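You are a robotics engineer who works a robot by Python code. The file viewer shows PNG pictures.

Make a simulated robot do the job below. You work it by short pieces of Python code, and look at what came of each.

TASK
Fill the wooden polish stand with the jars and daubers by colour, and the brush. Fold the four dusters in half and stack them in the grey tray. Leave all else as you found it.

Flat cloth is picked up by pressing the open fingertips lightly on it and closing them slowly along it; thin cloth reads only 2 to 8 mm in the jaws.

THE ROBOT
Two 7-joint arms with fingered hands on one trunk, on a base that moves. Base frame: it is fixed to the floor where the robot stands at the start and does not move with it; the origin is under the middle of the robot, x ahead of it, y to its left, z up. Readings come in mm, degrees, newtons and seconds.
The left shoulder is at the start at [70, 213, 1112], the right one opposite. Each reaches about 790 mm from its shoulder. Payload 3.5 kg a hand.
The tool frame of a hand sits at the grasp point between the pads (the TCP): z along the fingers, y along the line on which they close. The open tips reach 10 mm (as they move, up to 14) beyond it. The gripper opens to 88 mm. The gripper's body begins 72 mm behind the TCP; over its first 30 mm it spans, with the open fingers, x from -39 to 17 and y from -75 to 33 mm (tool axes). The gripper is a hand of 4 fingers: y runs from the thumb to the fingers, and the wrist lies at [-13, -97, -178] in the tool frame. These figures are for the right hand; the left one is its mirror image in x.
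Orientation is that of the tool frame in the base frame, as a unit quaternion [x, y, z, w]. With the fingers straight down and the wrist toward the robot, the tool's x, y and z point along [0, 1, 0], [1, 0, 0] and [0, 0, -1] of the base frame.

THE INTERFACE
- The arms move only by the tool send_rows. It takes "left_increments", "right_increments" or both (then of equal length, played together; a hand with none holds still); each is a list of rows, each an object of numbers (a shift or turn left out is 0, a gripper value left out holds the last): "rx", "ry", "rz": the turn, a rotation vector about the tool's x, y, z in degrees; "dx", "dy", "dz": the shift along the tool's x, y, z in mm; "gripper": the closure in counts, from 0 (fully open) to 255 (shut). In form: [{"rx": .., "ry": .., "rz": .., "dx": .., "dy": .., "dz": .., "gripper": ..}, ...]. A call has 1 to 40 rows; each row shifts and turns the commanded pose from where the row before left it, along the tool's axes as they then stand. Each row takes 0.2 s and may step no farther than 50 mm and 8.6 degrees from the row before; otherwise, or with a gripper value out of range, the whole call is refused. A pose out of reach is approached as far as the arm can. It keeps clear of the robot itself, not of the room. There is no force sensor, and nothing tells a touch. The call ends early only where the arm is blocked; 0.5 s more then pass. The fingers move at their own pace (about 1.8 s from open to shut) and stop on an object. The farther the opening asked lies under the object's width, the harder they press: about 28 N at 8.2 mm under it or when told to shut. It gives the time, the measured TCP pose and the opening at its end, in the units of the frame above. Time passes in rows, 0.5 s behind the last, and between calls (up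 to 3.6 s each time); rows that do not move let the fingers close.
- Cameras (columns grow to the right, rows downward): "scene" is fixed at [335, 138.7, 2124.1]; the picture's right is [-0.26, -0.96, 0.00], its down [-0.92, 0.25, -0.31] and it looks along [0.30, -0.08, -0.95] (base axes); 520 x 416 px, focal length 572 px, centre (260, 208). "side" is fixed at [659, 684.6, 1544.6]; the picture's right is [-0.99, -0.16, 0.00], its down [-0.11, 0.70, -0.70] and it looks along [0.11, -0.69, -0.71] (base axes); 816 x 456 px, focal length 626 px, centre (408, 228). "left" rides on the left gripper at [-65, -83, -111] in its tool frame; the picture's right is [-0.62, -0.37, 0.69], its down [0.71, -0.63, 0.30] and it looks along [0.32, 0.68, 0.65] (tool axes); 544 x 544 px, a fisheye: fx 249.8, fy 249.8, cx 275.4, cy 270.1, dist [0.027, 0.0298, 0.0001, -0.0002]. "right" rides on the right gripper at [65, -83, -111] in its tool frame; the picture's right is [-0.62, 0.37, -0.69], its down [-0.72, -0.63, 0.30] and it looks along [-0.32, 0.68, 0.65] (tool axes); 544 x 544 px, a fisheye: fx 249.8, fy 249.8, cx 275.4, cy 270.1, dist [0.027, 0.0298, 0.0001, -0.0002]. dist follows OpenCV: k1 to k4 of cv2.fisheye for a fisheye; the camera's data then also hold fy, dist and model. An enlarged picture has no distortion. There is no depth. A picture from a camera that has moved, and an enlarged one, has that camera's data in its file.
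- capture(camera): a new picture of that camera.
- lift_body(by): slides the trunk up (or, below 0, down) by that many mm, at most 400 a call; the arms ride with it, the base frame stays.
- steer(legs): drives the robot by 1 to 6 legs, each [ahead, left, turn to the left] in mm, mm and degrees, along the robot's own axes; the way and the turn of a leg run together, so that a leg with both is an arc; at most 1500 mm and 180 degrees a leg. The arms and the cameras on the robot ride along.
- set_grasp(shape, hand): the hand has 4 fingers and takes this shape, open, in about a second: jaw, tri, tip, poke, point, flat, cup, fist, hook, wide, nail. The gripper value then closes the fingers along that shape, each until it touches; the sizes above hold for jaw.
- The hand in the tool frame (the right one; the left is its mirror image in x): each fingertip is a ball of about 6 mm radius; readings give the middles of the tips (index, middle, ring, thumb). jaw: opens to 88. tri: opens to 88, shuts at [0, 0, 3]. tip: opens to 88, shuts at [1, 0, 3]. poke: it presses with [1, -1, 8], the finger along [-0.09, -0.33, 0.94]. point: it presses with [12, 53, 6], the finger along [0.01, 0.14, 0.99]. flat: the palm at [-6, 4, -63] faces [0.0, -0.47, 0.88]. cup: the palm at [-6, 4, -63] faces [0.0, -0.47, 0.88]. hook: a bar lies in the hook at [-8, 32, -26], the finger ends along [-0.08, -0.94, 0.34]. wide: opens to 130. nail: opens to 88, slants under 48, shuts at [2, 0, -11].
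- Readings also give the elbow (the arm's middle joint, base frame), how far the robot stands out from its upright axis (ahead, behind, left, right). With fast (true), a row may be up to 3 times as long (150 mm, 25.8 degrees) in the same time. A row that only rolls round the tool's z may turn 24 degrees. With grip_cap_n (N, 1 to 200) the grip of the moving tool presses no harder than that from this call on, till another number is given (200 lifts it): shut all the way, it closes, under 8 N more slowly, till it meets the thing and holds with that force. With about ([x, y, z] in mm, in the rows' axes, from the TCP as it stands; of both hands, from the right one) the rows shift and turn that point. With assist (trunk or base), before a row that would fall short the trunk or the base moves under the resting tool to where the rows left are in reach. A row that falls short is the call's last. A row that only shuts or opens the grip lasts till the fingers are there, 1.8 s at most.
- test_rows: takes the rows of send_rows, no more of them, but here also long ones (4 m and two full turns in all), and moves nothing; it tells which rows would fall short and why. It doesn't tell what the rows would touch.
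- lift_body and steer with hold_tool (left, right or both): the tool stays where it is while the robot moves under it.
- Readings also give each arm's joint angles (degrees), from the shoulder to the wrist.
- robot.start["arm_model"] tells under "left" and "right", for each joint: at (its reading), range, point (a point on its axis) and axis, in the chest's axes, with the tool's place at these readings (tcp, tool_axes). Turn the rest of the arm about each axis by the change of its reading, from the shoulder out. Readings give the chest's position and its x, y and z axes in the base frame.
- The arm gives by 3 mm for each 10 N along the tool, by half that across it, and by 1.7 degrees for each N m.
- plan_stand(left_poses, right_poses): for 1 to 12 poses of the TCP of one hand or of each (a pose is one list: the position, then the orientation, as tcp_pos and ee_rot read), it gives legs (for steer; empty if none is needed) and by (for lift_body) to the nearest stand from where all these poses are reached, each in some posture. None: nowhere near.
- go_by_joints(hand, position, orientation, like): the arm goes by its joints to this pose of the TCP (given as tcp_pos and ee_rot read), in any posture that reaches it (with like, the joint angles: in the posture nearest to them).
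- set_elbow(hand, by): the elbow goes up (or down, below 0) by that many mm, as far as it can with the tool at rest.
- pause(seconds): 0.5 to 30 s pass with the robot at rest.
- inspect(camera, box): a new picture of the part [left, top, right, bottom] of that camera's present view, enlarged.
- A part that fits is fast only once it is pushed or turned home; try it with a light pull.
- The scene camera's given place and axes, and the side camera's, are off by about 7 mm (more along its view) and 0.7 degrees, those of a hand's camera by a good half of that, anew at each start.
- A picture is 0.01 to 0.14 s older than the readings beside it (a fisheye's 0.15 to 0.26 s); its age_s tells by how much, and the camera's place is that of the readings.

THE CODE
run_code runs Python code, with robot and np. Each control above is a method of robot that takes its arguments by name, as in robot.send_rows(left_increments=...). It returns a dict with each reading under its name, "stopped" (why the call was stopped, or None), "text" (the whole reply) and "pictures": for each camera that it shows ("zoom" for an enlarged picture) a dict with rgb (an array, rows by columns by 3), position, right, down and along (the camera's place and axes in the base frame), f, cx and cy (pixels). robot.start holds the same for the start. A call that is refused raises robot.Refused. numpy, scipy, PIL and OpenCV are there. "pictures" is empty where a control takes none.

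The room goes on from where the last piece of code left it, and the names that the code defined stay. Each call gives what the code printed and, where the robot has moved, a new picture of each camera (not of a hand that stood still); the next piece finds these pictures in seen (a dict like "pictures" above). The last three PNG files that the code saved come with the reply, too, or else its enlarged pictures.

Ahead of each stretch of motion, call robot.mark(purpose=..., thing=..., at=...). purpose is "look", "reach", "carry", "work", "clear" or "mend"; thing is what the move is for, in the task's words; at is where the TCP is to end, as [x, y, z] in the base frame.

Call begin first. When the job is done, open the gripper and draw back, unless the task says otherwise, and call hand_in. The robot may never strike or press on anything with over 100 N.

Request:
begin()

```text
The code runs in /workdir/runs/start0.
time: 0.0
left_tcp_pos: [435.6, 172.1, 1053.9]
left_ee_rot: [0.706, 0.708, -0.002, -0.004]
left_grip_width: 87.6
left_shape: jaw
left_fingertips: [[-4.8, 48.8, 1.4], [8.9, 50.1, 2.2], [23.4, 50.4, 0.5], [0.0, -50.1, 0.7]]
left_joint angles: [167.7, 28.8, 36.6, 130.6, 45.7, -9.6, -1.7]
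left_elbow: [149.1, 340.2, 1367.9]
right_tcp_pos: [497.3, -260.1, 1010.2]
right_ee_rot: [0.709, 0.705, -0.001, -0.004]
right_grip_width: 87.6
right_shape: jaw
right_fingertips: [[5.6, 49.3, 2.0], [-9.0, 49.4, 2.0], [-23.3, 50.1, -0.1], [0.0, -49.9, 1.1]]
right_joint angles: [164.5, 12.5, -3.4, 120.3, 4.9, -6.6, -12.1]
right_elbow: [175.1, -277.8, 1381.0]
trunk travel left (down, up): [-675.0, 165.0]
robot x, y, heading: [1.3, 1.4, -0.2]
stands out: [560.0, 260.0, 410.0, 330.0]
chest position: [2.4, -0.2, 1111.6]
chest axes: [[1.0, 0.0, -0.0023], [0.0, 1.0, 0.0], [0.0023, 0.0, 1.0]]
at 0 s; pictures: scene, right, left, side
```

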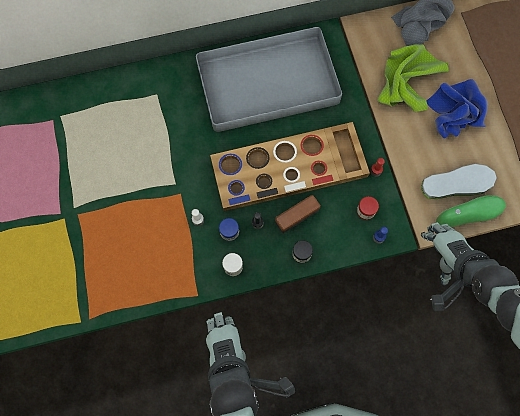

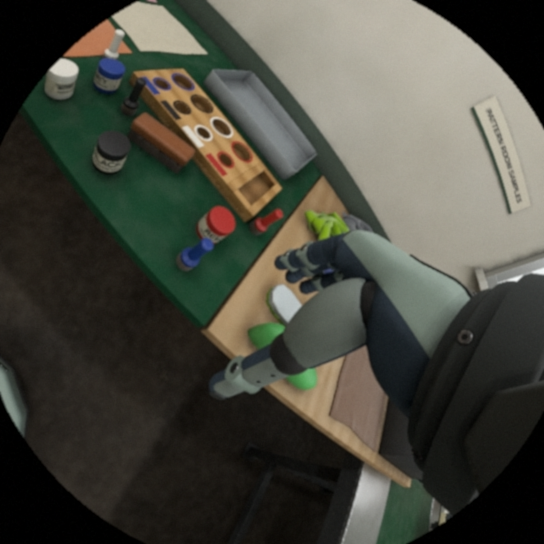

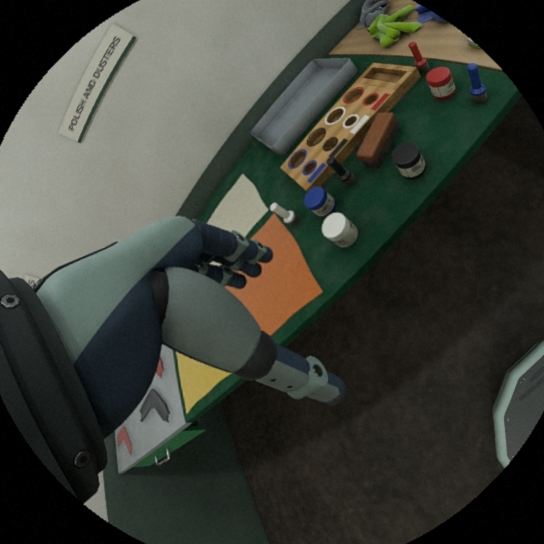

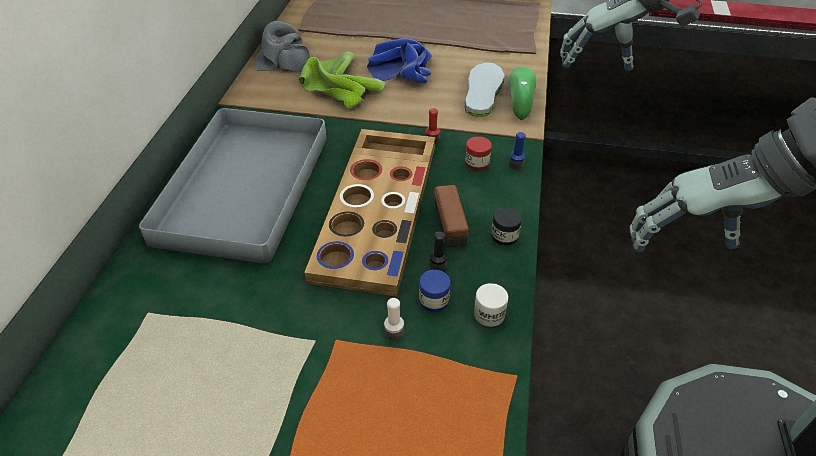

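```python
import numpy as np, cv2, json
from PIL import Image
s=robot.start
print(s.keys())
for k,v in s['pictures'].items():
    print(k,{a:(b if a!='rgb' else b.shape) for a,b in v.items()})
print(json.dumps(s['arm_model'],default=str))
r=robot.inspect(camera='scene',box=[180,100,400,290])
print({a:(b if a!='rgb' else b.shape) for a,b in r['pictures']['zoom'].items()})
Z={}
Z['sc1']=r['pictures']['zoom']
r=robot.inspect(camera='side',box=[290,90,550,350])
Z['sd1']=r['pictures']['zoom']
print({a:(b if a!='rgb' else b.shape) for a,b in r['pictures']['zoom'].items()})
```

```text
dict_keys(['stopped', 'text', 'time', 'left_tcp_pos', 'left_ee_rot', 'left_grip_width', 'left_shape', 'left_fingertips', 'left_joint angles', 'left_elbow', 'right_tcp_pos', 'right_ee_rot', 'right_grip_width', 'right_shape', 'right_fingertips', 'right_joint angles', 'right_elbow', 'trunk travel left (down, up)', 'robot x, y, heading', 'stands out', 'chest position', 'chest axes', 'pictures', 'arm_model'])
scene {'position': array([ 335. ,  138.7, 2124.1]), 'right': array([-0.2623, -0.965 ,  0.    ]), 'down': array([-0.9173,  0.2493, -0.3104]), 'along': array([ 0.2995, -0.0814, -0.9506]), 'f': 571.5, 'cx': 260.0, 'cy': 208.0, 'age_s': 0.061, 'rgb': (416, 520, 3)}
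right {'position': array([ 415.5, -195.2, 1122.2]), 'right': array([ 0.3716, -0.6245,  0.687 ]), 'down': array([-0.6362, -0.7102, -0.3016]), 'along': array([ 0.6762, -0.325 , -0.6611]), 'f': 249.8, 'cx': 275.4, 'cy': 270.1, 'fy': 249.8, 'dist': array([ 0.027 ,  0.0298,  0.0001, -0.0002]), 'model': 'fisheye', 'age_s': 0.178, 'rgb': (544, 544, 3)}
left {'position': array([ 353.3,  106.4, 1165. ]), 'right': array([-0.3749, -0.6181, -0.691 ]), 'down': array([-0.634 ,  0.7147, -0.2954]), 'along': array([ 0.6764,  0.3273, -0.6598]), 'f': 249.8, 'cx': 275.4, 'cy': 270.1, 'fy': 249.8, 'dist': array([ 0.027 ,  0.0298,  0.0001, -0.0002]), 'model': 'fisheye', 'age_s': 0.248, 'rgb': (544, 544, 3)}
side {'position': array([ 659. ,  684.6, 1544.6]), 'right': array([-0.9874, -0.158 ,  0.    ]), 'down': array([-0.1123,  0.7019, -0.7034]), 'along': array([ 0.1111, -0.6946, -0.7108]), 'f': 626.4, 'cx': 408.0, 'cy': 228.0, 'age_s': 0.044, 'rgb': (456, 816, 3)}
{"left": {"at": [167.74, 28.8, 36.55, 130.55, 45.72, -9.61, -1.67], "range": [[-66.0, 170.0], [-23.0, 147.0], [-147.0, 147.0], [2.0, 144.0], [-84.0, 84.0], [-115.0, 115.0], [-172.0, 172.0]], "point": [[67.4, 145.5, 0.3], [67.4, 212.9, 0.3], [83.7, 255.6, 76.2], [146.2, 340.0, 256.3], [282.0, 183.5, 172.7], [334.3, 184.1, 122.8], [367.2, 184.3, 78.7]], "axis": [[0.0, -1.0, 0.0], [-0.9777, 0.0, 0.2101], [-0.1841, -0.4818, -0.8567], [0.501, 0.7039, -0.5035], [0.6897, 0.0268, 0.7236], [0.0246, -0.9996, 0.0136], [-0.5984, -0.0039, 0.8012]], "slides": [false, false, false, false, false, false, false], "tcp": [430.4, 172.3, -55.5], "tool_axes": [[-0.0012, 1.0, 0.0039], [1.0, 0.0012, -0.0042], [-0.0042, 0.0039, -1.0]]}, "right": {"at": [164.51, 12.46, -3.38, 120.29, 4.88, -6.63, -12.15], "range": [[-66.0, 170.0], [-23.0, 147.0], [-147.0, 147.0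], [2.0, 144.0], [-84.0, 84.0], [-115.0, 115.0], [-172.0, 172.0]], "point": [[67.4, -145.3, 0.3], [67.4, -212.8, 0.3], [90.3, -231.9, 83.7], [171.4, -278.2, 270.2], [346.5, -271.3, 131.5], [396.1, -273.1, 78.9], [429.1, -273.0, 34.9]], "axis": [[0.0, -1.0, 0.0], [0.9643, 0.0, -0.2647], [0.2585, -0.2158, 0.9416], [0.1139, 0.9747, 0.1921], [-0.707, 0.2154, -0.6736], [-0.1729, -0.9762, -0.1306], [0.5996, 0.0009, -0.8003]], "slides": [false, false, false, false, false, false, false], "tcp": [492.5, -260.1, -99.1], "tool_axes": [[0.0047, 1.0, 0.0046], [1.0, -0.0046, -0.0028], [-0.0028, 0.0046, -1.0]]}}
{'position': array([ 335. ,  138.7, 2124.1]), 'right': array([-0.2623, -0.965 ,  0.    ]), 'down': array([-0.9173,  0.2493, -0.3104]), 'along': array([ 0.2995, -0.0814, -0.9506]), 'f': 1251.2, 'cx': 194.3, 'cy': 236.5, 'age_s': 0.061, 'rgb': (416, 520, 3)}
{'position': array([ 659. ,  684.6, 1544.6]), 'right': array([-0.9874, -0.158 ,  0.    ]), 'down': array([-0.1123,  0.7019, -0.7034]), 'along': array([ 0.1111, -0.6946, -0.7108]), 'f': 1098.7, 'cx': 387.0, 'cy': 242.0, 'age_s': 0.044, 'rgb': (456, 816, 3)}
at 0 s; pictures: 002_zoom.png, 003_zoom.png
```

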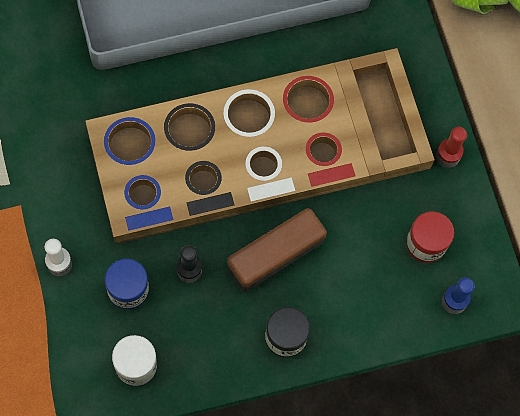

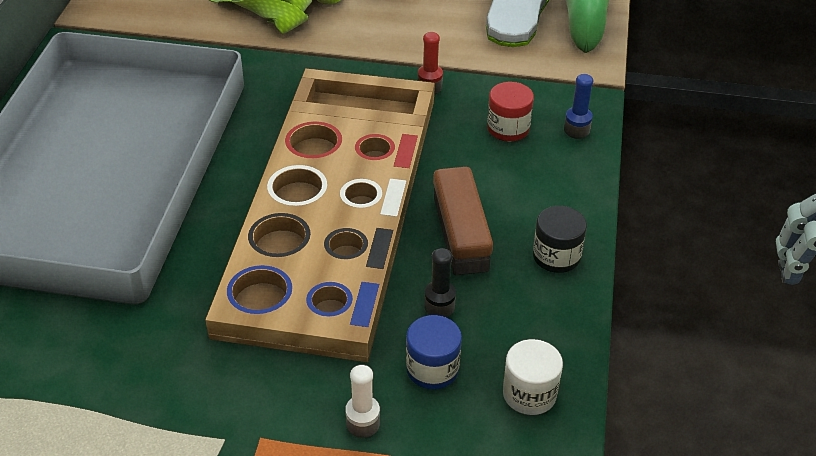

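```python
import os
from scipy.spatial.transform import Rotation as Rot
def ray(c,u,v):
    x=(u-c['cx'])/c['f']; y=(v-c['cy'])/c.get('fy',c['f'])
    if c.get('model')=='fisheye':
        p=cv2.fisheye.undistortPoints(np.array([[[u,v]]],float),np.array([[c['f'],0,c['cx']],[0,c['fy'],c['cy']],[0,0,1]]),np.array(c['dist'],float).reshape(4,1))
        x,y=p[0,0]
    d=np.array(c['right'])*x+np.array(c['down'])*y+np.array(c['along'])
    return np.array(c['position'],float),d/np.linalg.norm(d)
def onz(c,u,v,z):
    o,d=ray(c,u,v); return o+d*(z-o[2])/d[2]
def proj(c,P):
    P=np.atleast_2d(P).astype(float)-np.array(c['position'])
    X=np.c_[P@np.array(c['right']),P@np.array(c['down']),P@np.array(c['along'])]
    if c.get('model')=='fisheye':
        r=np.hypot(X[:,0],X[:,1]); th=np.arctan2(r,X[:,2]); k=c['dist']
        td=th*(1+k[0]*th**2+k[1]*th**4+k[2]*th**6+k[3]*th**8)
        return np.c_[c['cx']+c['f']*td*X[:,0]/r,c['cy']+c['fy']*td*X[:,1]/r]
    return np.c_[c['cx']+c['f']*X[:,0]/X[:,2],c['cy']+c.get('fy',c['f'])*X[:,1]/X[:,2]]
def tri(obs):
    A=np.zeros((3,3));b=np.zeros(3);R=[]
    for c,u,v in obs:
        o,d=ray(c,u,v);M=np.eye(3)-np.outer(d,d);A+=M;b+=M@o;R.append((o,M))
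    P=np.linalg.solve(A,b)
    return P,[round(float(np.linalg.norm(M@(P-o))),1) for o,M in R]
def zoom(cam,box):
    return robot.inspect(camera=cam,box=[int(b) for b in box])['pictures']['zoom']
def save(img,name,k=1):
    if isinstance(img,dict): img=img['rgb']
    if k!=1: img=cv2.resize(img,None,fx=k,fy=k,interpolation=cv2.INTER_CUBIC)
    Image.fromarray(img).save(name)
np.set_printoptions(precision=1,suppress=True)
a,b=Z['sc1'],Z['sd1']
pairs={'Hblue':((129.5,141),(259.5,289)),'Hblack':((189.5,127),(279,234.5)),'Hwhite':((249,113),(297,185)),'Hred':((308.5,99),(313.5,139.5)),
'hblue':((142.5,191.5),(329.5,299)),'hblack':((203.5,177.5),(346,243.5)),'hwhite':((264,163),(360.5,192.5)),'hred':((324,149),(374.5,147)),
'c1':((86.5,120),(206,321)),'c2':((114,236),(368,341)),'c3':((433,161),(434,83)),'c4':((398,48.5),(305,69)),
'Jwhite':((134,357),(534,357)),'Jblue':((127,280),(434,334)),'Jblack':((288,328.5),(561,222)),'Jred':((432,233),(511,96)),
'Dwhite':((52.5,246),(361.5,370)),'Dblack':((188.5,253),(442,254)),'Dblue':((466,285),(584.5,78)),'Dred':((459,133),(431,36))}
for k,(p,q) in pairs.items():
    print(k,*tri([(a,*p),(b,*q)]))
Z['sc2']=zoom('scene',[0,80,220,360]);Z['sc3']=zoom('scene',[180,15,360,145]);Z['sd2']=zoom('side',[120,90,340,280])
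```

```text
Hblue [868.3  68.5 837.4] [1.4, 1.4]
Hblack [867.1  -0.2 837. ] [1.3, 1.3]
Hwhite [865.8 -68.9 836.6] [0.9, 0.9]
Hred [ 864.5 -138.1  836.2] [0.5, 0.5]
hblue [806.6  69.4 836.7] [1.0, 1.0]
hblack [805.1   0.5 836.1] [1.0, 1.0]
hwhite [804.  -68.4 836.2] [1.0, 1.0]
hred [ 802.5 -137.4  835.2] [0.6, 0.6]
c1 [905.9 108.6 834.6] [0.8, 0.8]
c2 [765.1 111.9 838.3] [1.6, 1.6]
c3 [ 757.3 -249.4  835.8] [0.8, 0.8]
c4 [ 898.7 -255.3  833.5] [0.3, 0.3]
Jwhite [627.3 123.6 857.5] [3.3, 3.3]
Jblue [709.6 110.5 855.4] [2.8, 2.8]
Jblack [614.2 -38.5 854.3] [2.2, 2.2]
Jred [ 674.  -216.9  853.2] [1.4, 1.4]
Dwhite [757.5 177.1 882.6] [2.6, 2.6]
Dblack [713.2  42.2 879.4] [1.9, 1.9]
Dblue [ 603.7 -225.7  878.1] [0.8, 0.8]
Dred [ 765.7 -273.6  878.3] [0.1, 0.1]
at 0 s; pictures: 004_zoom.png, 005_zoom.png, 006_zoom.png
```

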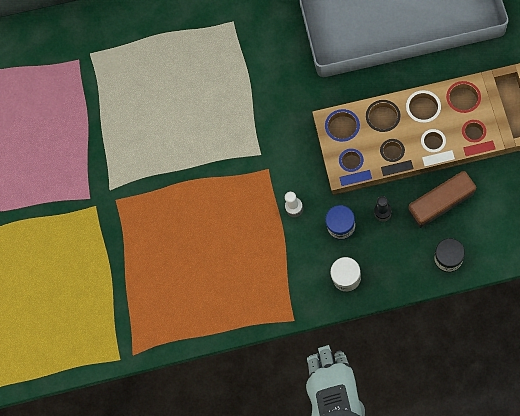

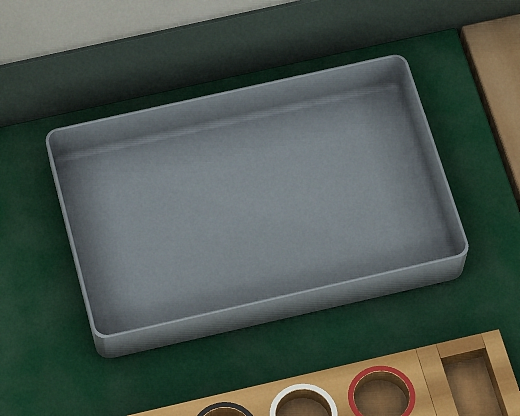

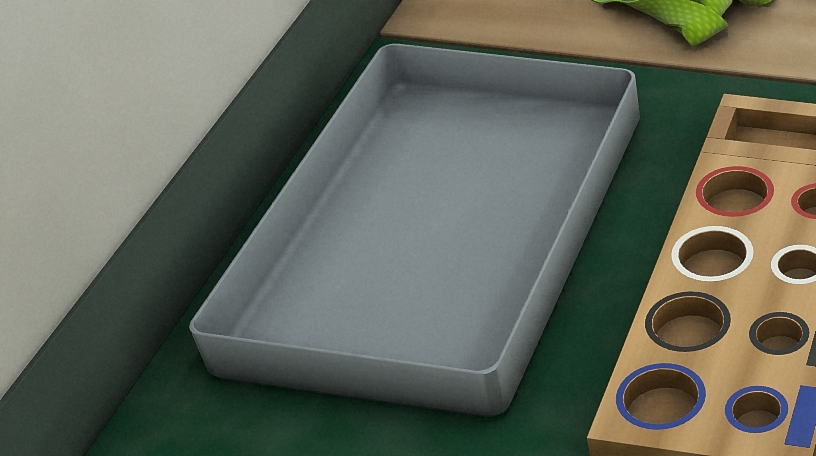

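```python
Z['l1']=zoom('left',[265,35,495,265]);Z['r1']=zoom('right',[35,20,295,280])
for k in ['l1','r1']: print({a:(b if a!='rgb' else b.shape) for a,b in Z[k].items()})
save(Z['l1'],'l1.png',2);save(Z['r1'],'r1.png',2)
```

```text
{'position': array([ 353.3,  106.4, 1165. ]), 'right': array([-0.4, -0.6, -0.7]), 'down': array([-0.6,  0.7, -0.3]), 'along': array([ 0.7,  0.3, -0.7]), 'f': 247.2, 'cx': 13.7, 'cy': 530.0, 'age_s': 0.248, 'rgb': (544, 544, 3)}
{'position': array([ 415.5, -195.2, 1122.2]), 'right': array([ 0.4, -0.6,  0.7]), 'down': array([-0.6, -0.7, -0.3]), 'along': array([ 0.7, -0.3, -0.7]), 'f': 241.2, 'cx': 517.1, 'cy': 517.1, 'age_s': 0.178, 'rgb': (544, 544, 3)}
at 0 s; pictures: l1.png, r1.png
```

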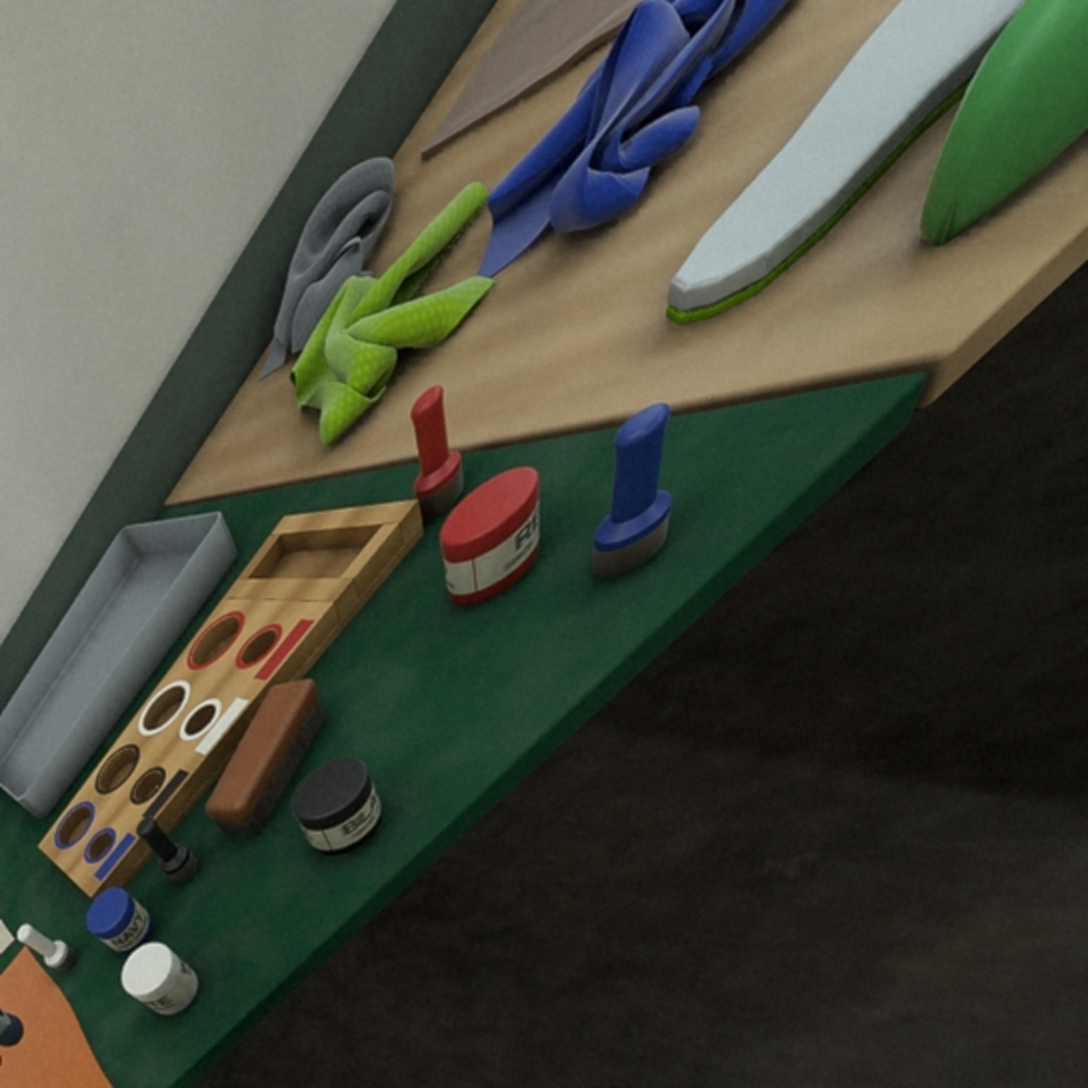

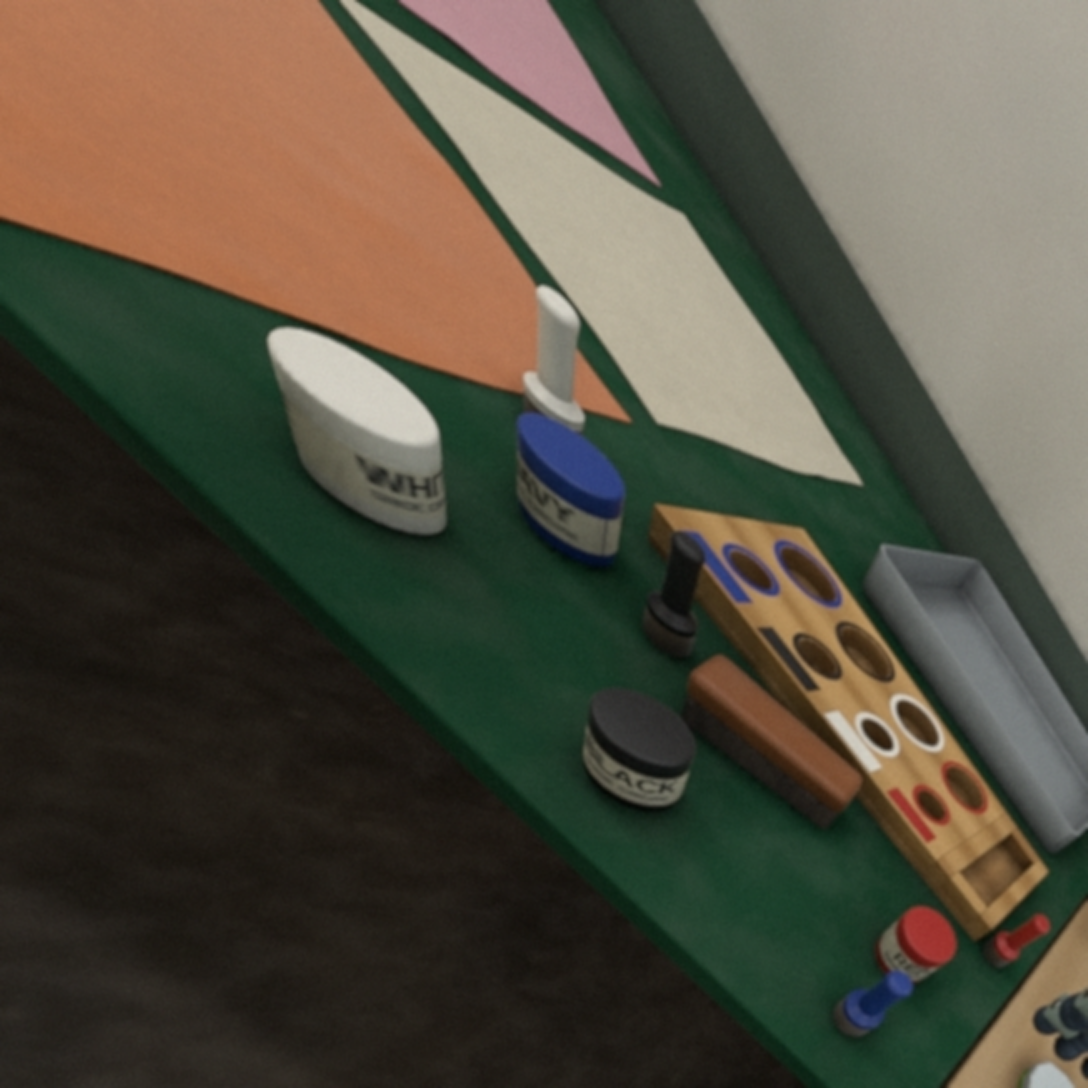

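```python
S0=robot.start['pictures']
def zoomat(cam,c,P,w):
    u,v=proj(c,P)[0]; H,W=c['rgb'].shape[:2]; h=w*H/W
    l=int(np.clip(u-w/2,0,W-w)); t=int(np.clip(v-h/2,0,H-h))
    return zoom(cam,[l,t,l+w,t+int(h)])
Z['sd_a']=zoomat('side',S0['side'],[700,130,840],136)
Z['sd_b']=zoomat('side',S0['side'],[830,50,836],136)
Z['sd_c']=zoomat('side',S0['side'],[670,-20,836],136)
Z['sd_d']=zoomat('side',S0['side'],[830,-180,836],136)
Z['sd_e']=zoomat('side',S0['side'],[680,-240,840],136)
save(np.vstack([Z['sd_a']['rgb'],Z['sd_b']['rgb']]),'a.png');save(np.vstack([Z['sd_c']['rgb'],Z['sd_d']['rgb']]),'b.png');save(Z['sd_e'],'c.png')
```

```text
at 0 s; pictures: a.png, b.png, c.png
```

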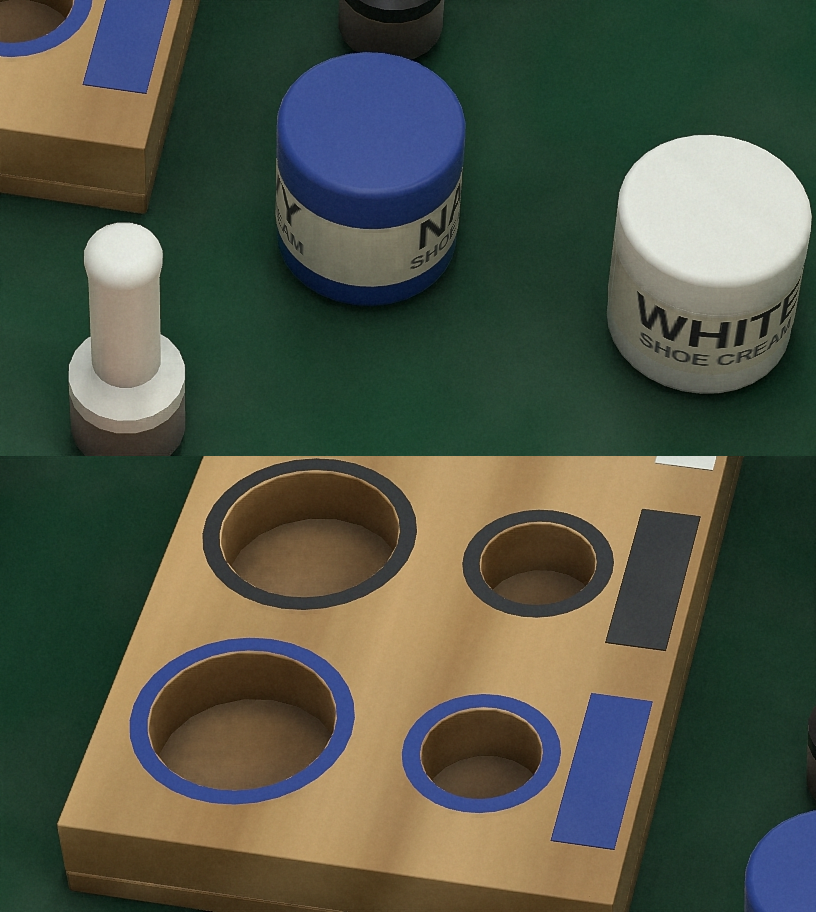

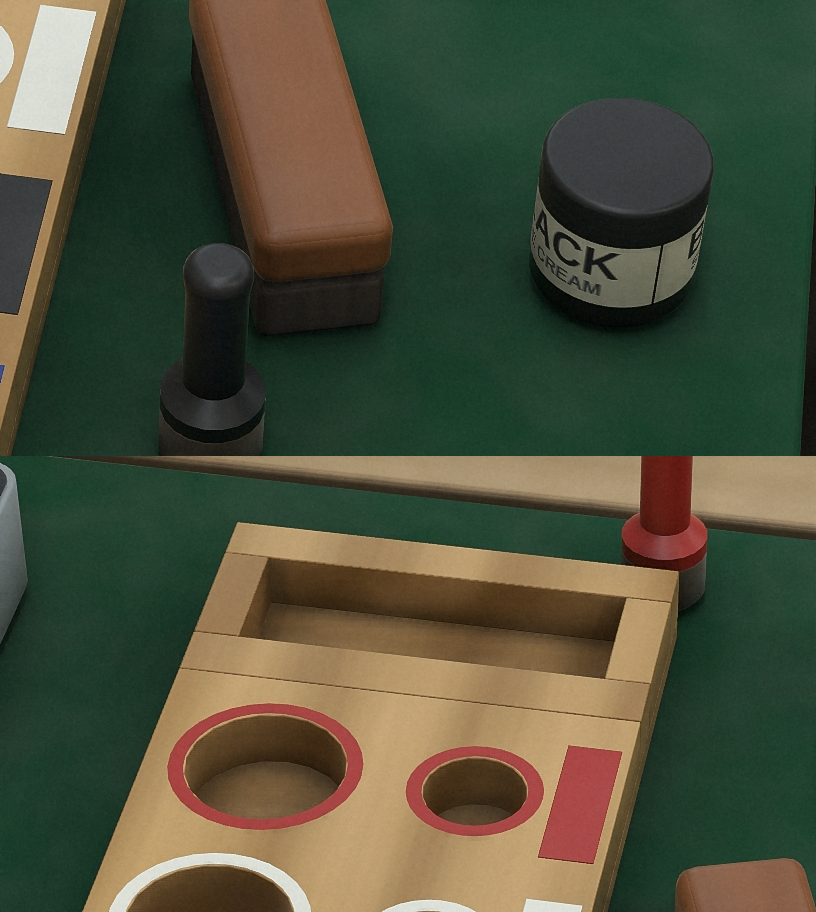

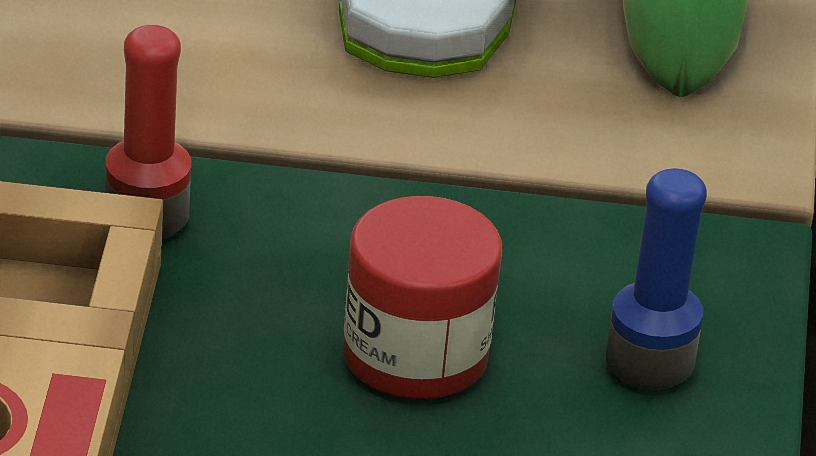

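```python
Z['sc_a']=zoomat('scene',S0['scene'],[690,120,850],87)
Z['sc_b']=zoomat('scene',S0['scene'],[835,30,836],87)
Z['sc_c']=zoomat('scene',S0['scene'],[670,-30,845],87)
Z['sc_d']=zoomat('scene',S0['scene'],[830,-180,836],87)
Z['sc_e']=zoomat('scene',S0['scene'],[680,-235,860],87)
Z['sc_f']=zoomat('scene',S0['scene'],[835,-70,836],87)
save(np.vstack([np.hstack([Z['sc_a']['rgb'],Z['sc_c']['rgb']]),np.hstack([Z['sc_b']['rgb'],Z['sc_f']['rgb']])]),'a.png');save(np.hstack([Z['sc_d']['rgb'],Z['sc_e']['rgb']]),'b.png')
```

```text
at 0 s; pictures: a.png, b.png
```

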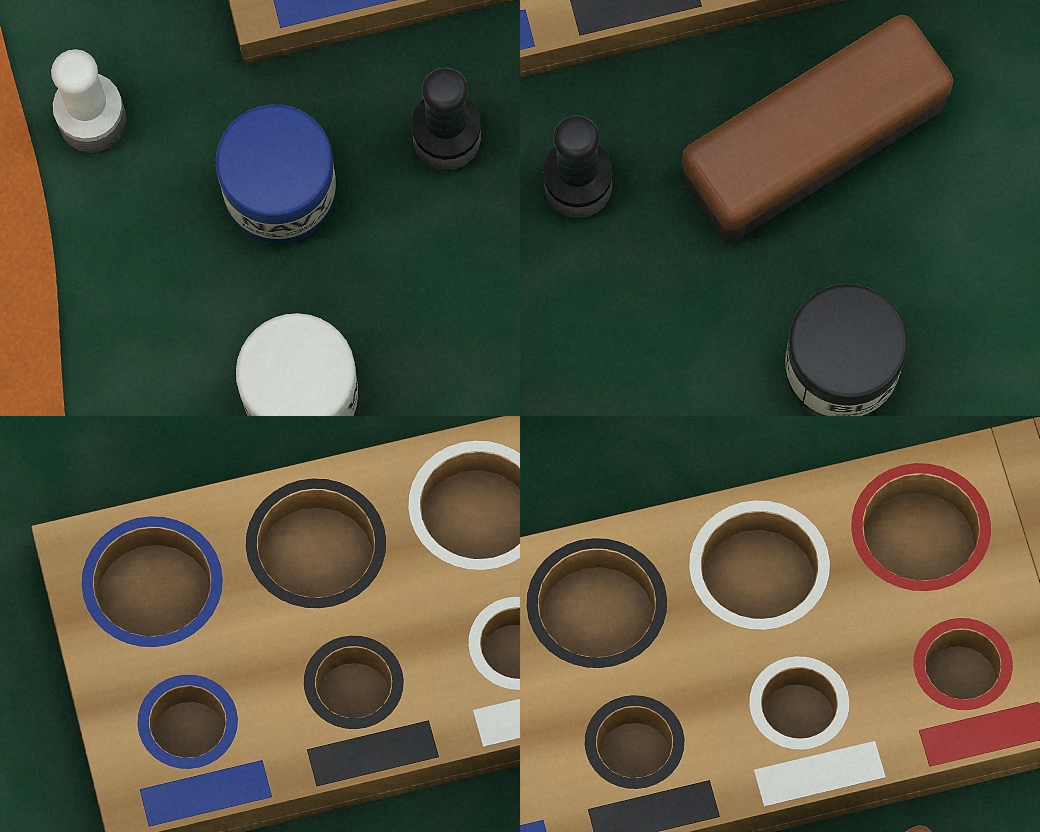

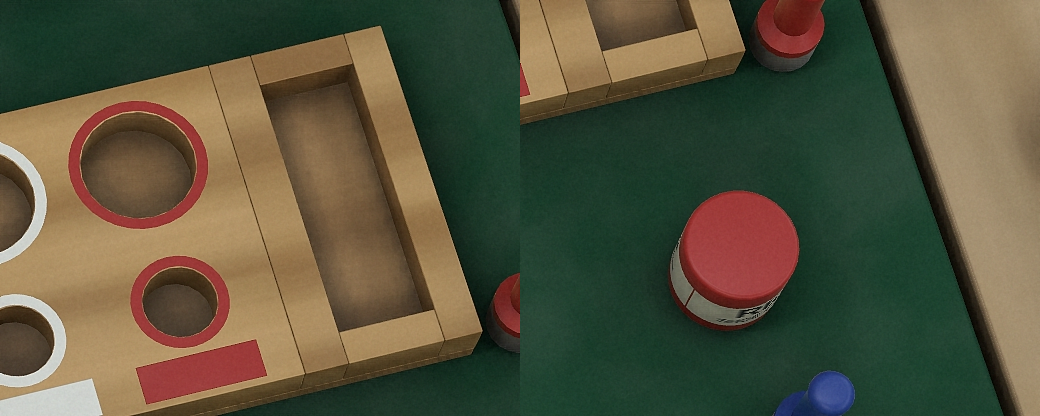

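```python
from scipy.optimize import least_squares
from scipy.ndimage import map_coordinates, gaussian_filter
def circ(C,r,a):
    return np.c_[C[0]+r*np.cos(a),C[1]+r*np.sin(a),np.full(len(a),C[2])]
def edgepts(c,C,r,w,a,sig=1.0):
    img=gaussian_filter(c['rgb'].astype(float),(sig,sig,0));H,W=img.shape[:2]
    ds=np.linspace(-w,w,41);out=[]
    for t in a:
        P=np.c_[C[0]+(r+ds)*np.cos(t),C[1]+(r+ds)*np.sin(t),np.full(len(ds),C[2])]
        p=proj(c,P)
        if p[:,0].min()<1 or p[:,1].min()<1 or p[:,0].max()>W-2 or p[:,1].max()>H-2: continue
        v=np.stack([map_coordinates(img[...,k],[p[:,1]-.5,p[:,0]-.5],order=1) for k in range(3)],1)
        g=np.linalg.norm(np.gradient(v,axis=0),axis=1); i=np.argmax(g[1:-1])+1
        lo,hi=max(i-3,0),min(i+4,41); ww=g[lo:hi]**4
        out.append((P[lo:hi]*ww[:,None]).sum(0)/ww.sum())
    return np.array(out)
def fitcirc(c,C,r,w=(3,1.5,1.0),a=None,fixr=False):
    C=np.array(C,float)
    if a is None: a=np.linspace(0,2*np.pi,90,endpoint=False)
    for ww in w:
        E=edgepts(c,C,r,ww,a)
        if fixr:
            f=lambda x:np.hypot(E[:,0]-x[0],E[:,1]-x[1])-r
            s=least_squares(f,[C[0],C[1]],loss='cauchy',f_scale=0.3);C[:2]=s.x
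        else:
            f=lambda x:np.hypot(E[:,0]-x[0],E[:,1]-x[1])-x[2]
            s=least_squares(f,[C[0],C[1],r],loss='cauchy',f_scale=0.3);C[:2]=s.x[:2];r=s.x[2]
    return C,r,float(np.median(np.abs(s.fun))),len(E)
np.set_printoptions(precision=2,suppress=True)
P0={k:tri([(a,*p),(b,*q)])[0] for k,(p,q) in pairs.items()}
OBS=[] # (camname, camdict, feature, u, v)
for cam,base,idx,views in [('scene','sc1',0,['sc_b','sc_f','sc_d','sc1']),('side','sd1',1,['sd_b','sd_d','sd1'])]:
    for k in ['Hblue','Hblack','Hwhite','Hred','hblue','hblack','hwhite','hred']:
        C=onz(Z[base],*pairs[k][idx],836);r=29 if k[0]=='H' else 20.5
        for vw in views:
            p=proj(Z[vw],circ(C,r,np.linspace(0,6.28,20)));H,W=Z[vw]['rgb'].shape[:2]
            if p.min()>0 and p[:,0].max()<W and p[:,1].max()<H:
                C2,r2,e,n=fitcirc(Z[vw],C,r,w=(2,1.5,1));print(cam,k,vw,C2,round(r2,2),round(e,2),n)
                OBS.append((cam,Z[vw],k,*proj(Z[vw],C2)[0]));break
Z['l2']=zoomat('left',S0['left'],[830,-30,836],130);Z['r2']=zoomat('right',S0['right'],[830,-30,836],130)
save(np.hstack([Z['l2']['rgb'],Z['r2']['rgb']]),'a.png',1.5)
```

```text
scene Hblue sc_b [867.45  68.42 836.  ] 28.64 0.06 90
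scene Hblack sc_b [866.3   -0.33 836.  ] 28.67 0.04 90
scene Hwhite sc_f [865.14 -69.07 836.  ] 28.74 0.04 90
scene Hred sc_f [ 863.98 -137.89  836.  ] 28.71 0.06 90
scene hblue sc_b [804.9   69.62 836.  ] 20.1 0.04 90
scene hblack sc_b [803.71   0.88 836.  ] 20.1 0.04 90
scene hwhite sc_f [802.53 -67.85 836.  ] 20.17 0.05 90
scene hred sc_f [ 801.33 -136.7   836.  ] 20.13 0.04 90
side Hblue sd_b [870.15  66.76 836.  ] 28.53 0.05 90
side Hblack sd_b [868.39  -1.65 836.  ] 28.52 0.05 86
side Hwhite sd1 [866.62 -69.99 836.  ] 28.6 0.14 90
side Hred sd_d [ 864.86 -138.49  836.  ] 28.55 0.05 90
side hblue sd_b [807.84  68.28 836.  ] 20.01 0.03 90
side hblack sd_b [806.09  -0.12 836.  ] 20.01 0.04 90
side hwhite sd1 [804.3  -68.46 836.  ] 20.0 0.19 90
side hred sd_d [ 802.56 -137.    836.  ] 20.03 0.04 90
at 0 s; pictures: a.png
```

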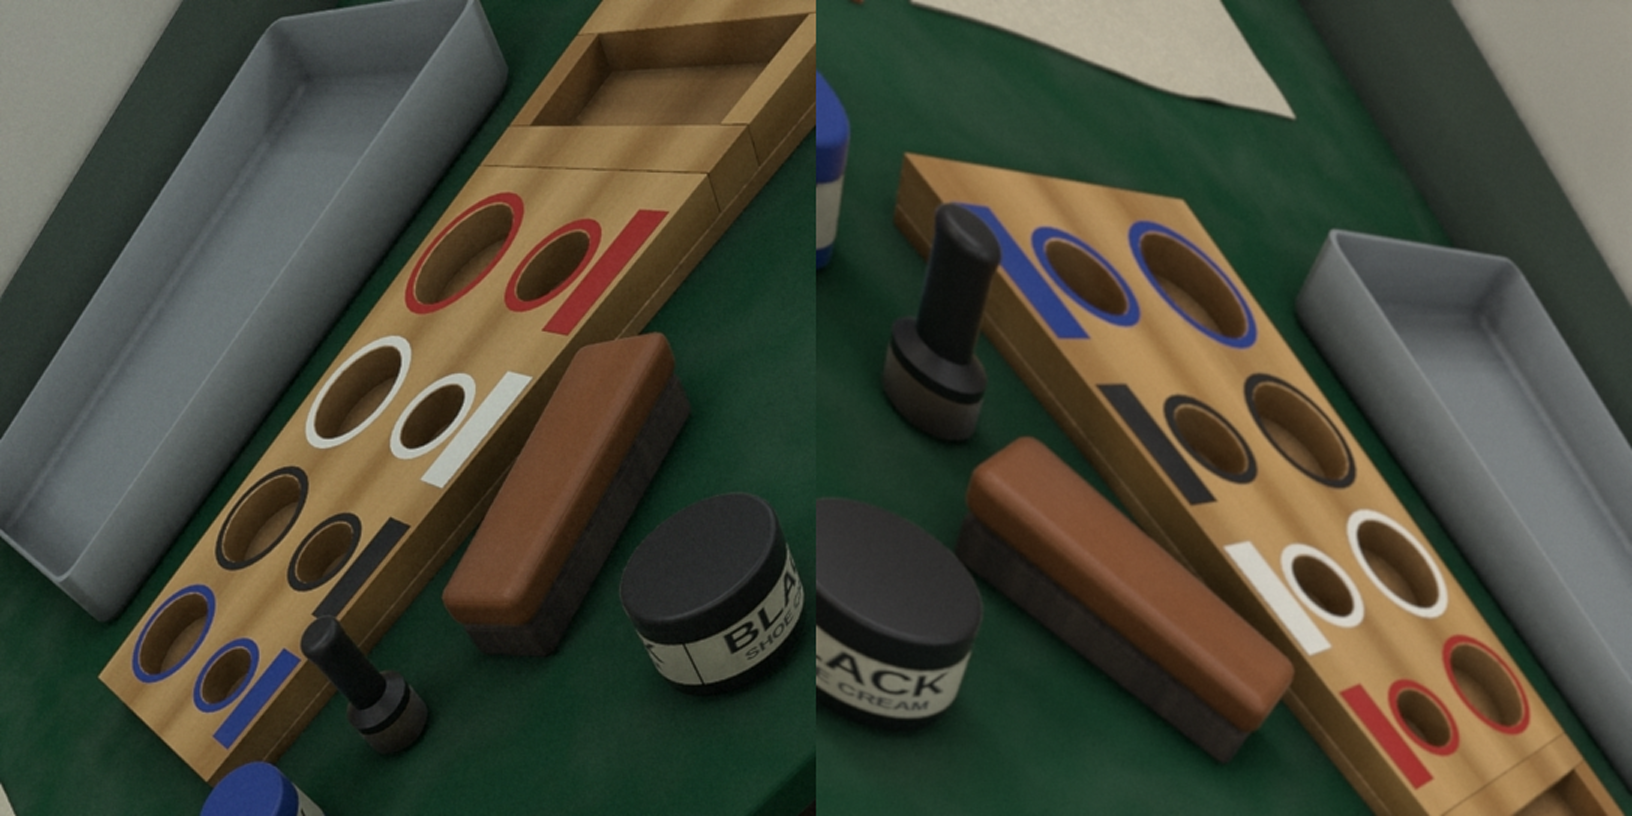

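```python
hp={'l2':{'Hblue':(174,633),'Hblack':(262,518),'Hwhite':(358,392),'Hred':(464,253),'hblue':(226,676),'hblack':(324,552),'hwhite':(433,416),'hred':(553,265)},
'r2':{'Hblue':(1192-816,285),'Hblack':(1300-816,430),'Hwhite':(1397-816,563),'Hred':(1486-816,684),'hblue':(1085-816,277),'hblack':(1210-816,439),'hwhite':(1322-816,585),'hred':(1423-816,717)}}
for cam,vw in [('left','l2'),('right','r2')]:
    for k,p in hp[vw].items():
        C=onz(Z[vw],p[0]/1.5,p[1]/1.5,836);r=28.6 if k[0]=='H' else 20.1
        C2,r2,e,n=fitcirc(Z[vw],C,r,w=(2.5,2,2));print(cam,k,C2,round(r2,2),round(e,2),n)
        OBS.append((cam,Z[vw],k,*proj(Z[vw],C2)[0]))
def tips(rd,h):
    return np.array(rd[h+'_tcp_pos'])+Rot.from_quat(rd[h+'_ee_rot']).apply(np.array(rd[h+'_fingertips']))
ims=[]
for cam in ['side','scene']:
  row=[]
  for h in ['left','right']:
    T=tips(robot.start,h)
    z=zoomat(cam,S0[cam],T.mean(0)+[0,0,20],170 if cam=='side' else 100);Z[cam+h+'0']=z
    im=z['rgb'].copy()
    for t,p in zip(T,proj(z,T)):
        rr=6*z['f']/np.dot(t-z['position'],z['along'])
        cv2.circle(im,(int(p[0]*16),int(p[1]*16)),int(rr*16),(255,0,0),1,cv2.LINE_AA,4)
    row.append(im)
  save(np.hstack(row),cam+'.png',1 if cam=='side' else 1.5)
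```

```text
left Hblue [883.77  66.88 836.  ] 29.22 0.28 90
left Hblack [882.1   -3.71 836.  ] 29.19 0.3 90
left Hwhite [880.65 -74.34 836.  ] 29.6 0.18 90
left Hred [ 879.17 -144.99  836.  ] 29.35 0.19 90
left hblue [819.96  68.38 836.  ] 20.51 0.15 90
left hblack [818.21  -2.31 836.  ] 20.49 0.18 90
left hwhite [816.64 -72.9  836.  ] 20.74 0.18 90
left hred [ 815.08 -143.67  836.  ] 20.56 0.18 90
right Hblue [872.96  69.76 836.  ] 28.2 0.28 90
right Hblack [870.02   1.39 836.  ] 28.09 0.28 90
right Hwhite [867.11 -66.82 836.  ] 28.53 0.26 90
right Hred [ 864.5  -134.89  836.  ] 28.06 0.24 90
right hblue [811.9   72.78 836.  ] 19.78 0.12 90
right hblack [809.05   4.25 836.  ] 19.64 0.24 90
right hwhite [806.13 -64.37 836.  ] 20.03 0.2 90
right hred [ 803.23 -132.54  836.  ] 19.54 0.21 90
at 0 s; pictures: side.png, scene.png
```

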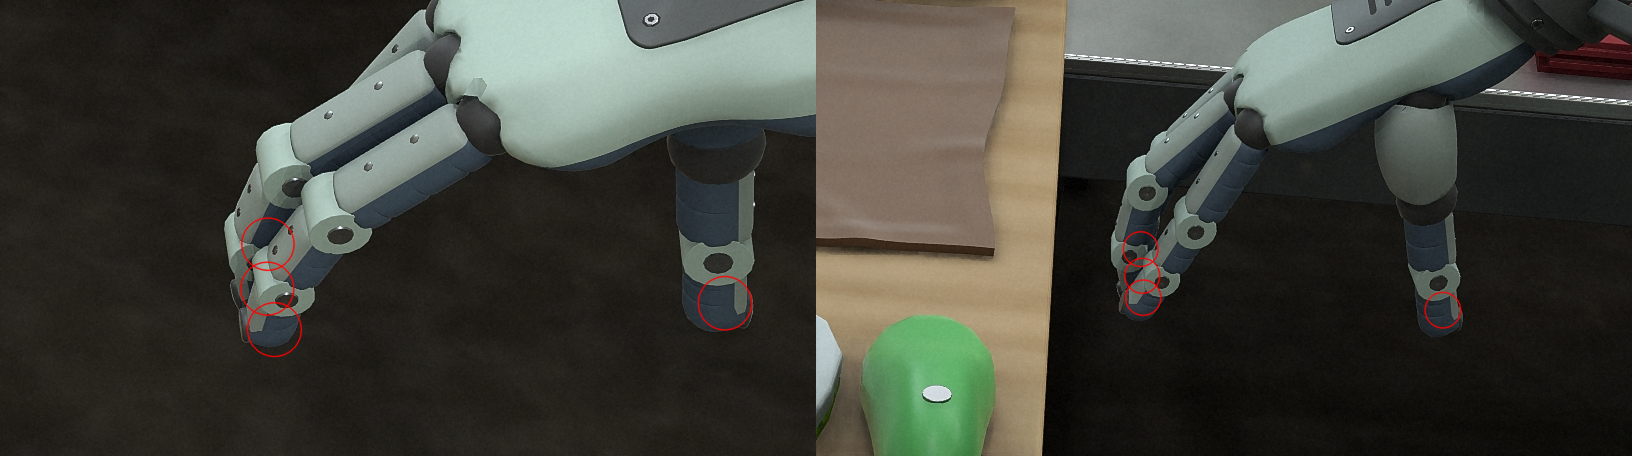

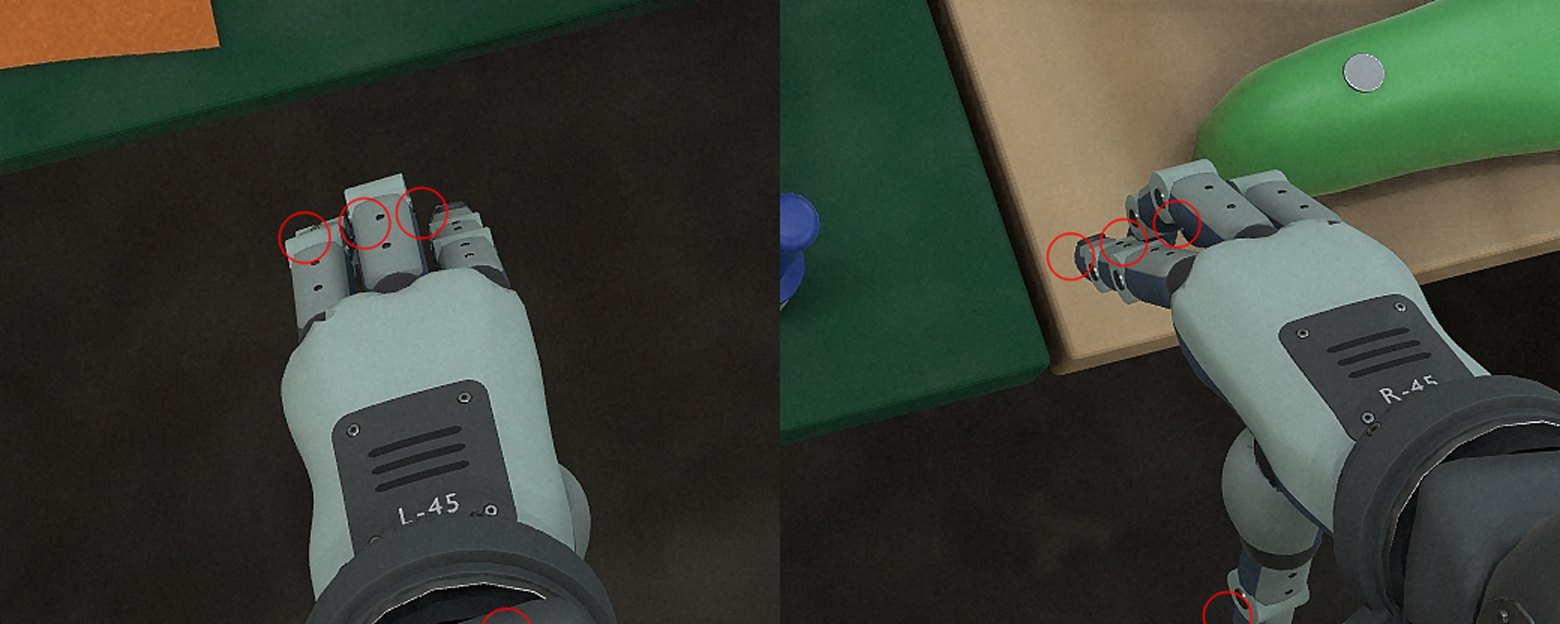

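```python
Z['sd_g']=zoom('side',[240,300,540,456]);Z['sd_h']=zoom('side',[40,290,340,456])
Z['sc_g']=zoom('scene',[60,160,210,330]);Z['sc_h']=zoom('scene',[45,85,195,215])
save(np.vstack([Z['sd_g']['rgb'],Z['sd_h']['rgb']]),'a.png');save(np.hstack([Z['sc_g']['rgb'],Z['sc_h']['rgb']]),'b.png',1.5)
Z['l3']=zoom('left',[150,150,350,430]);
save(Z['l3'],'c.png',1.5)
```

```text
at 0 s; pictures: a.png, b.png, c.png
```

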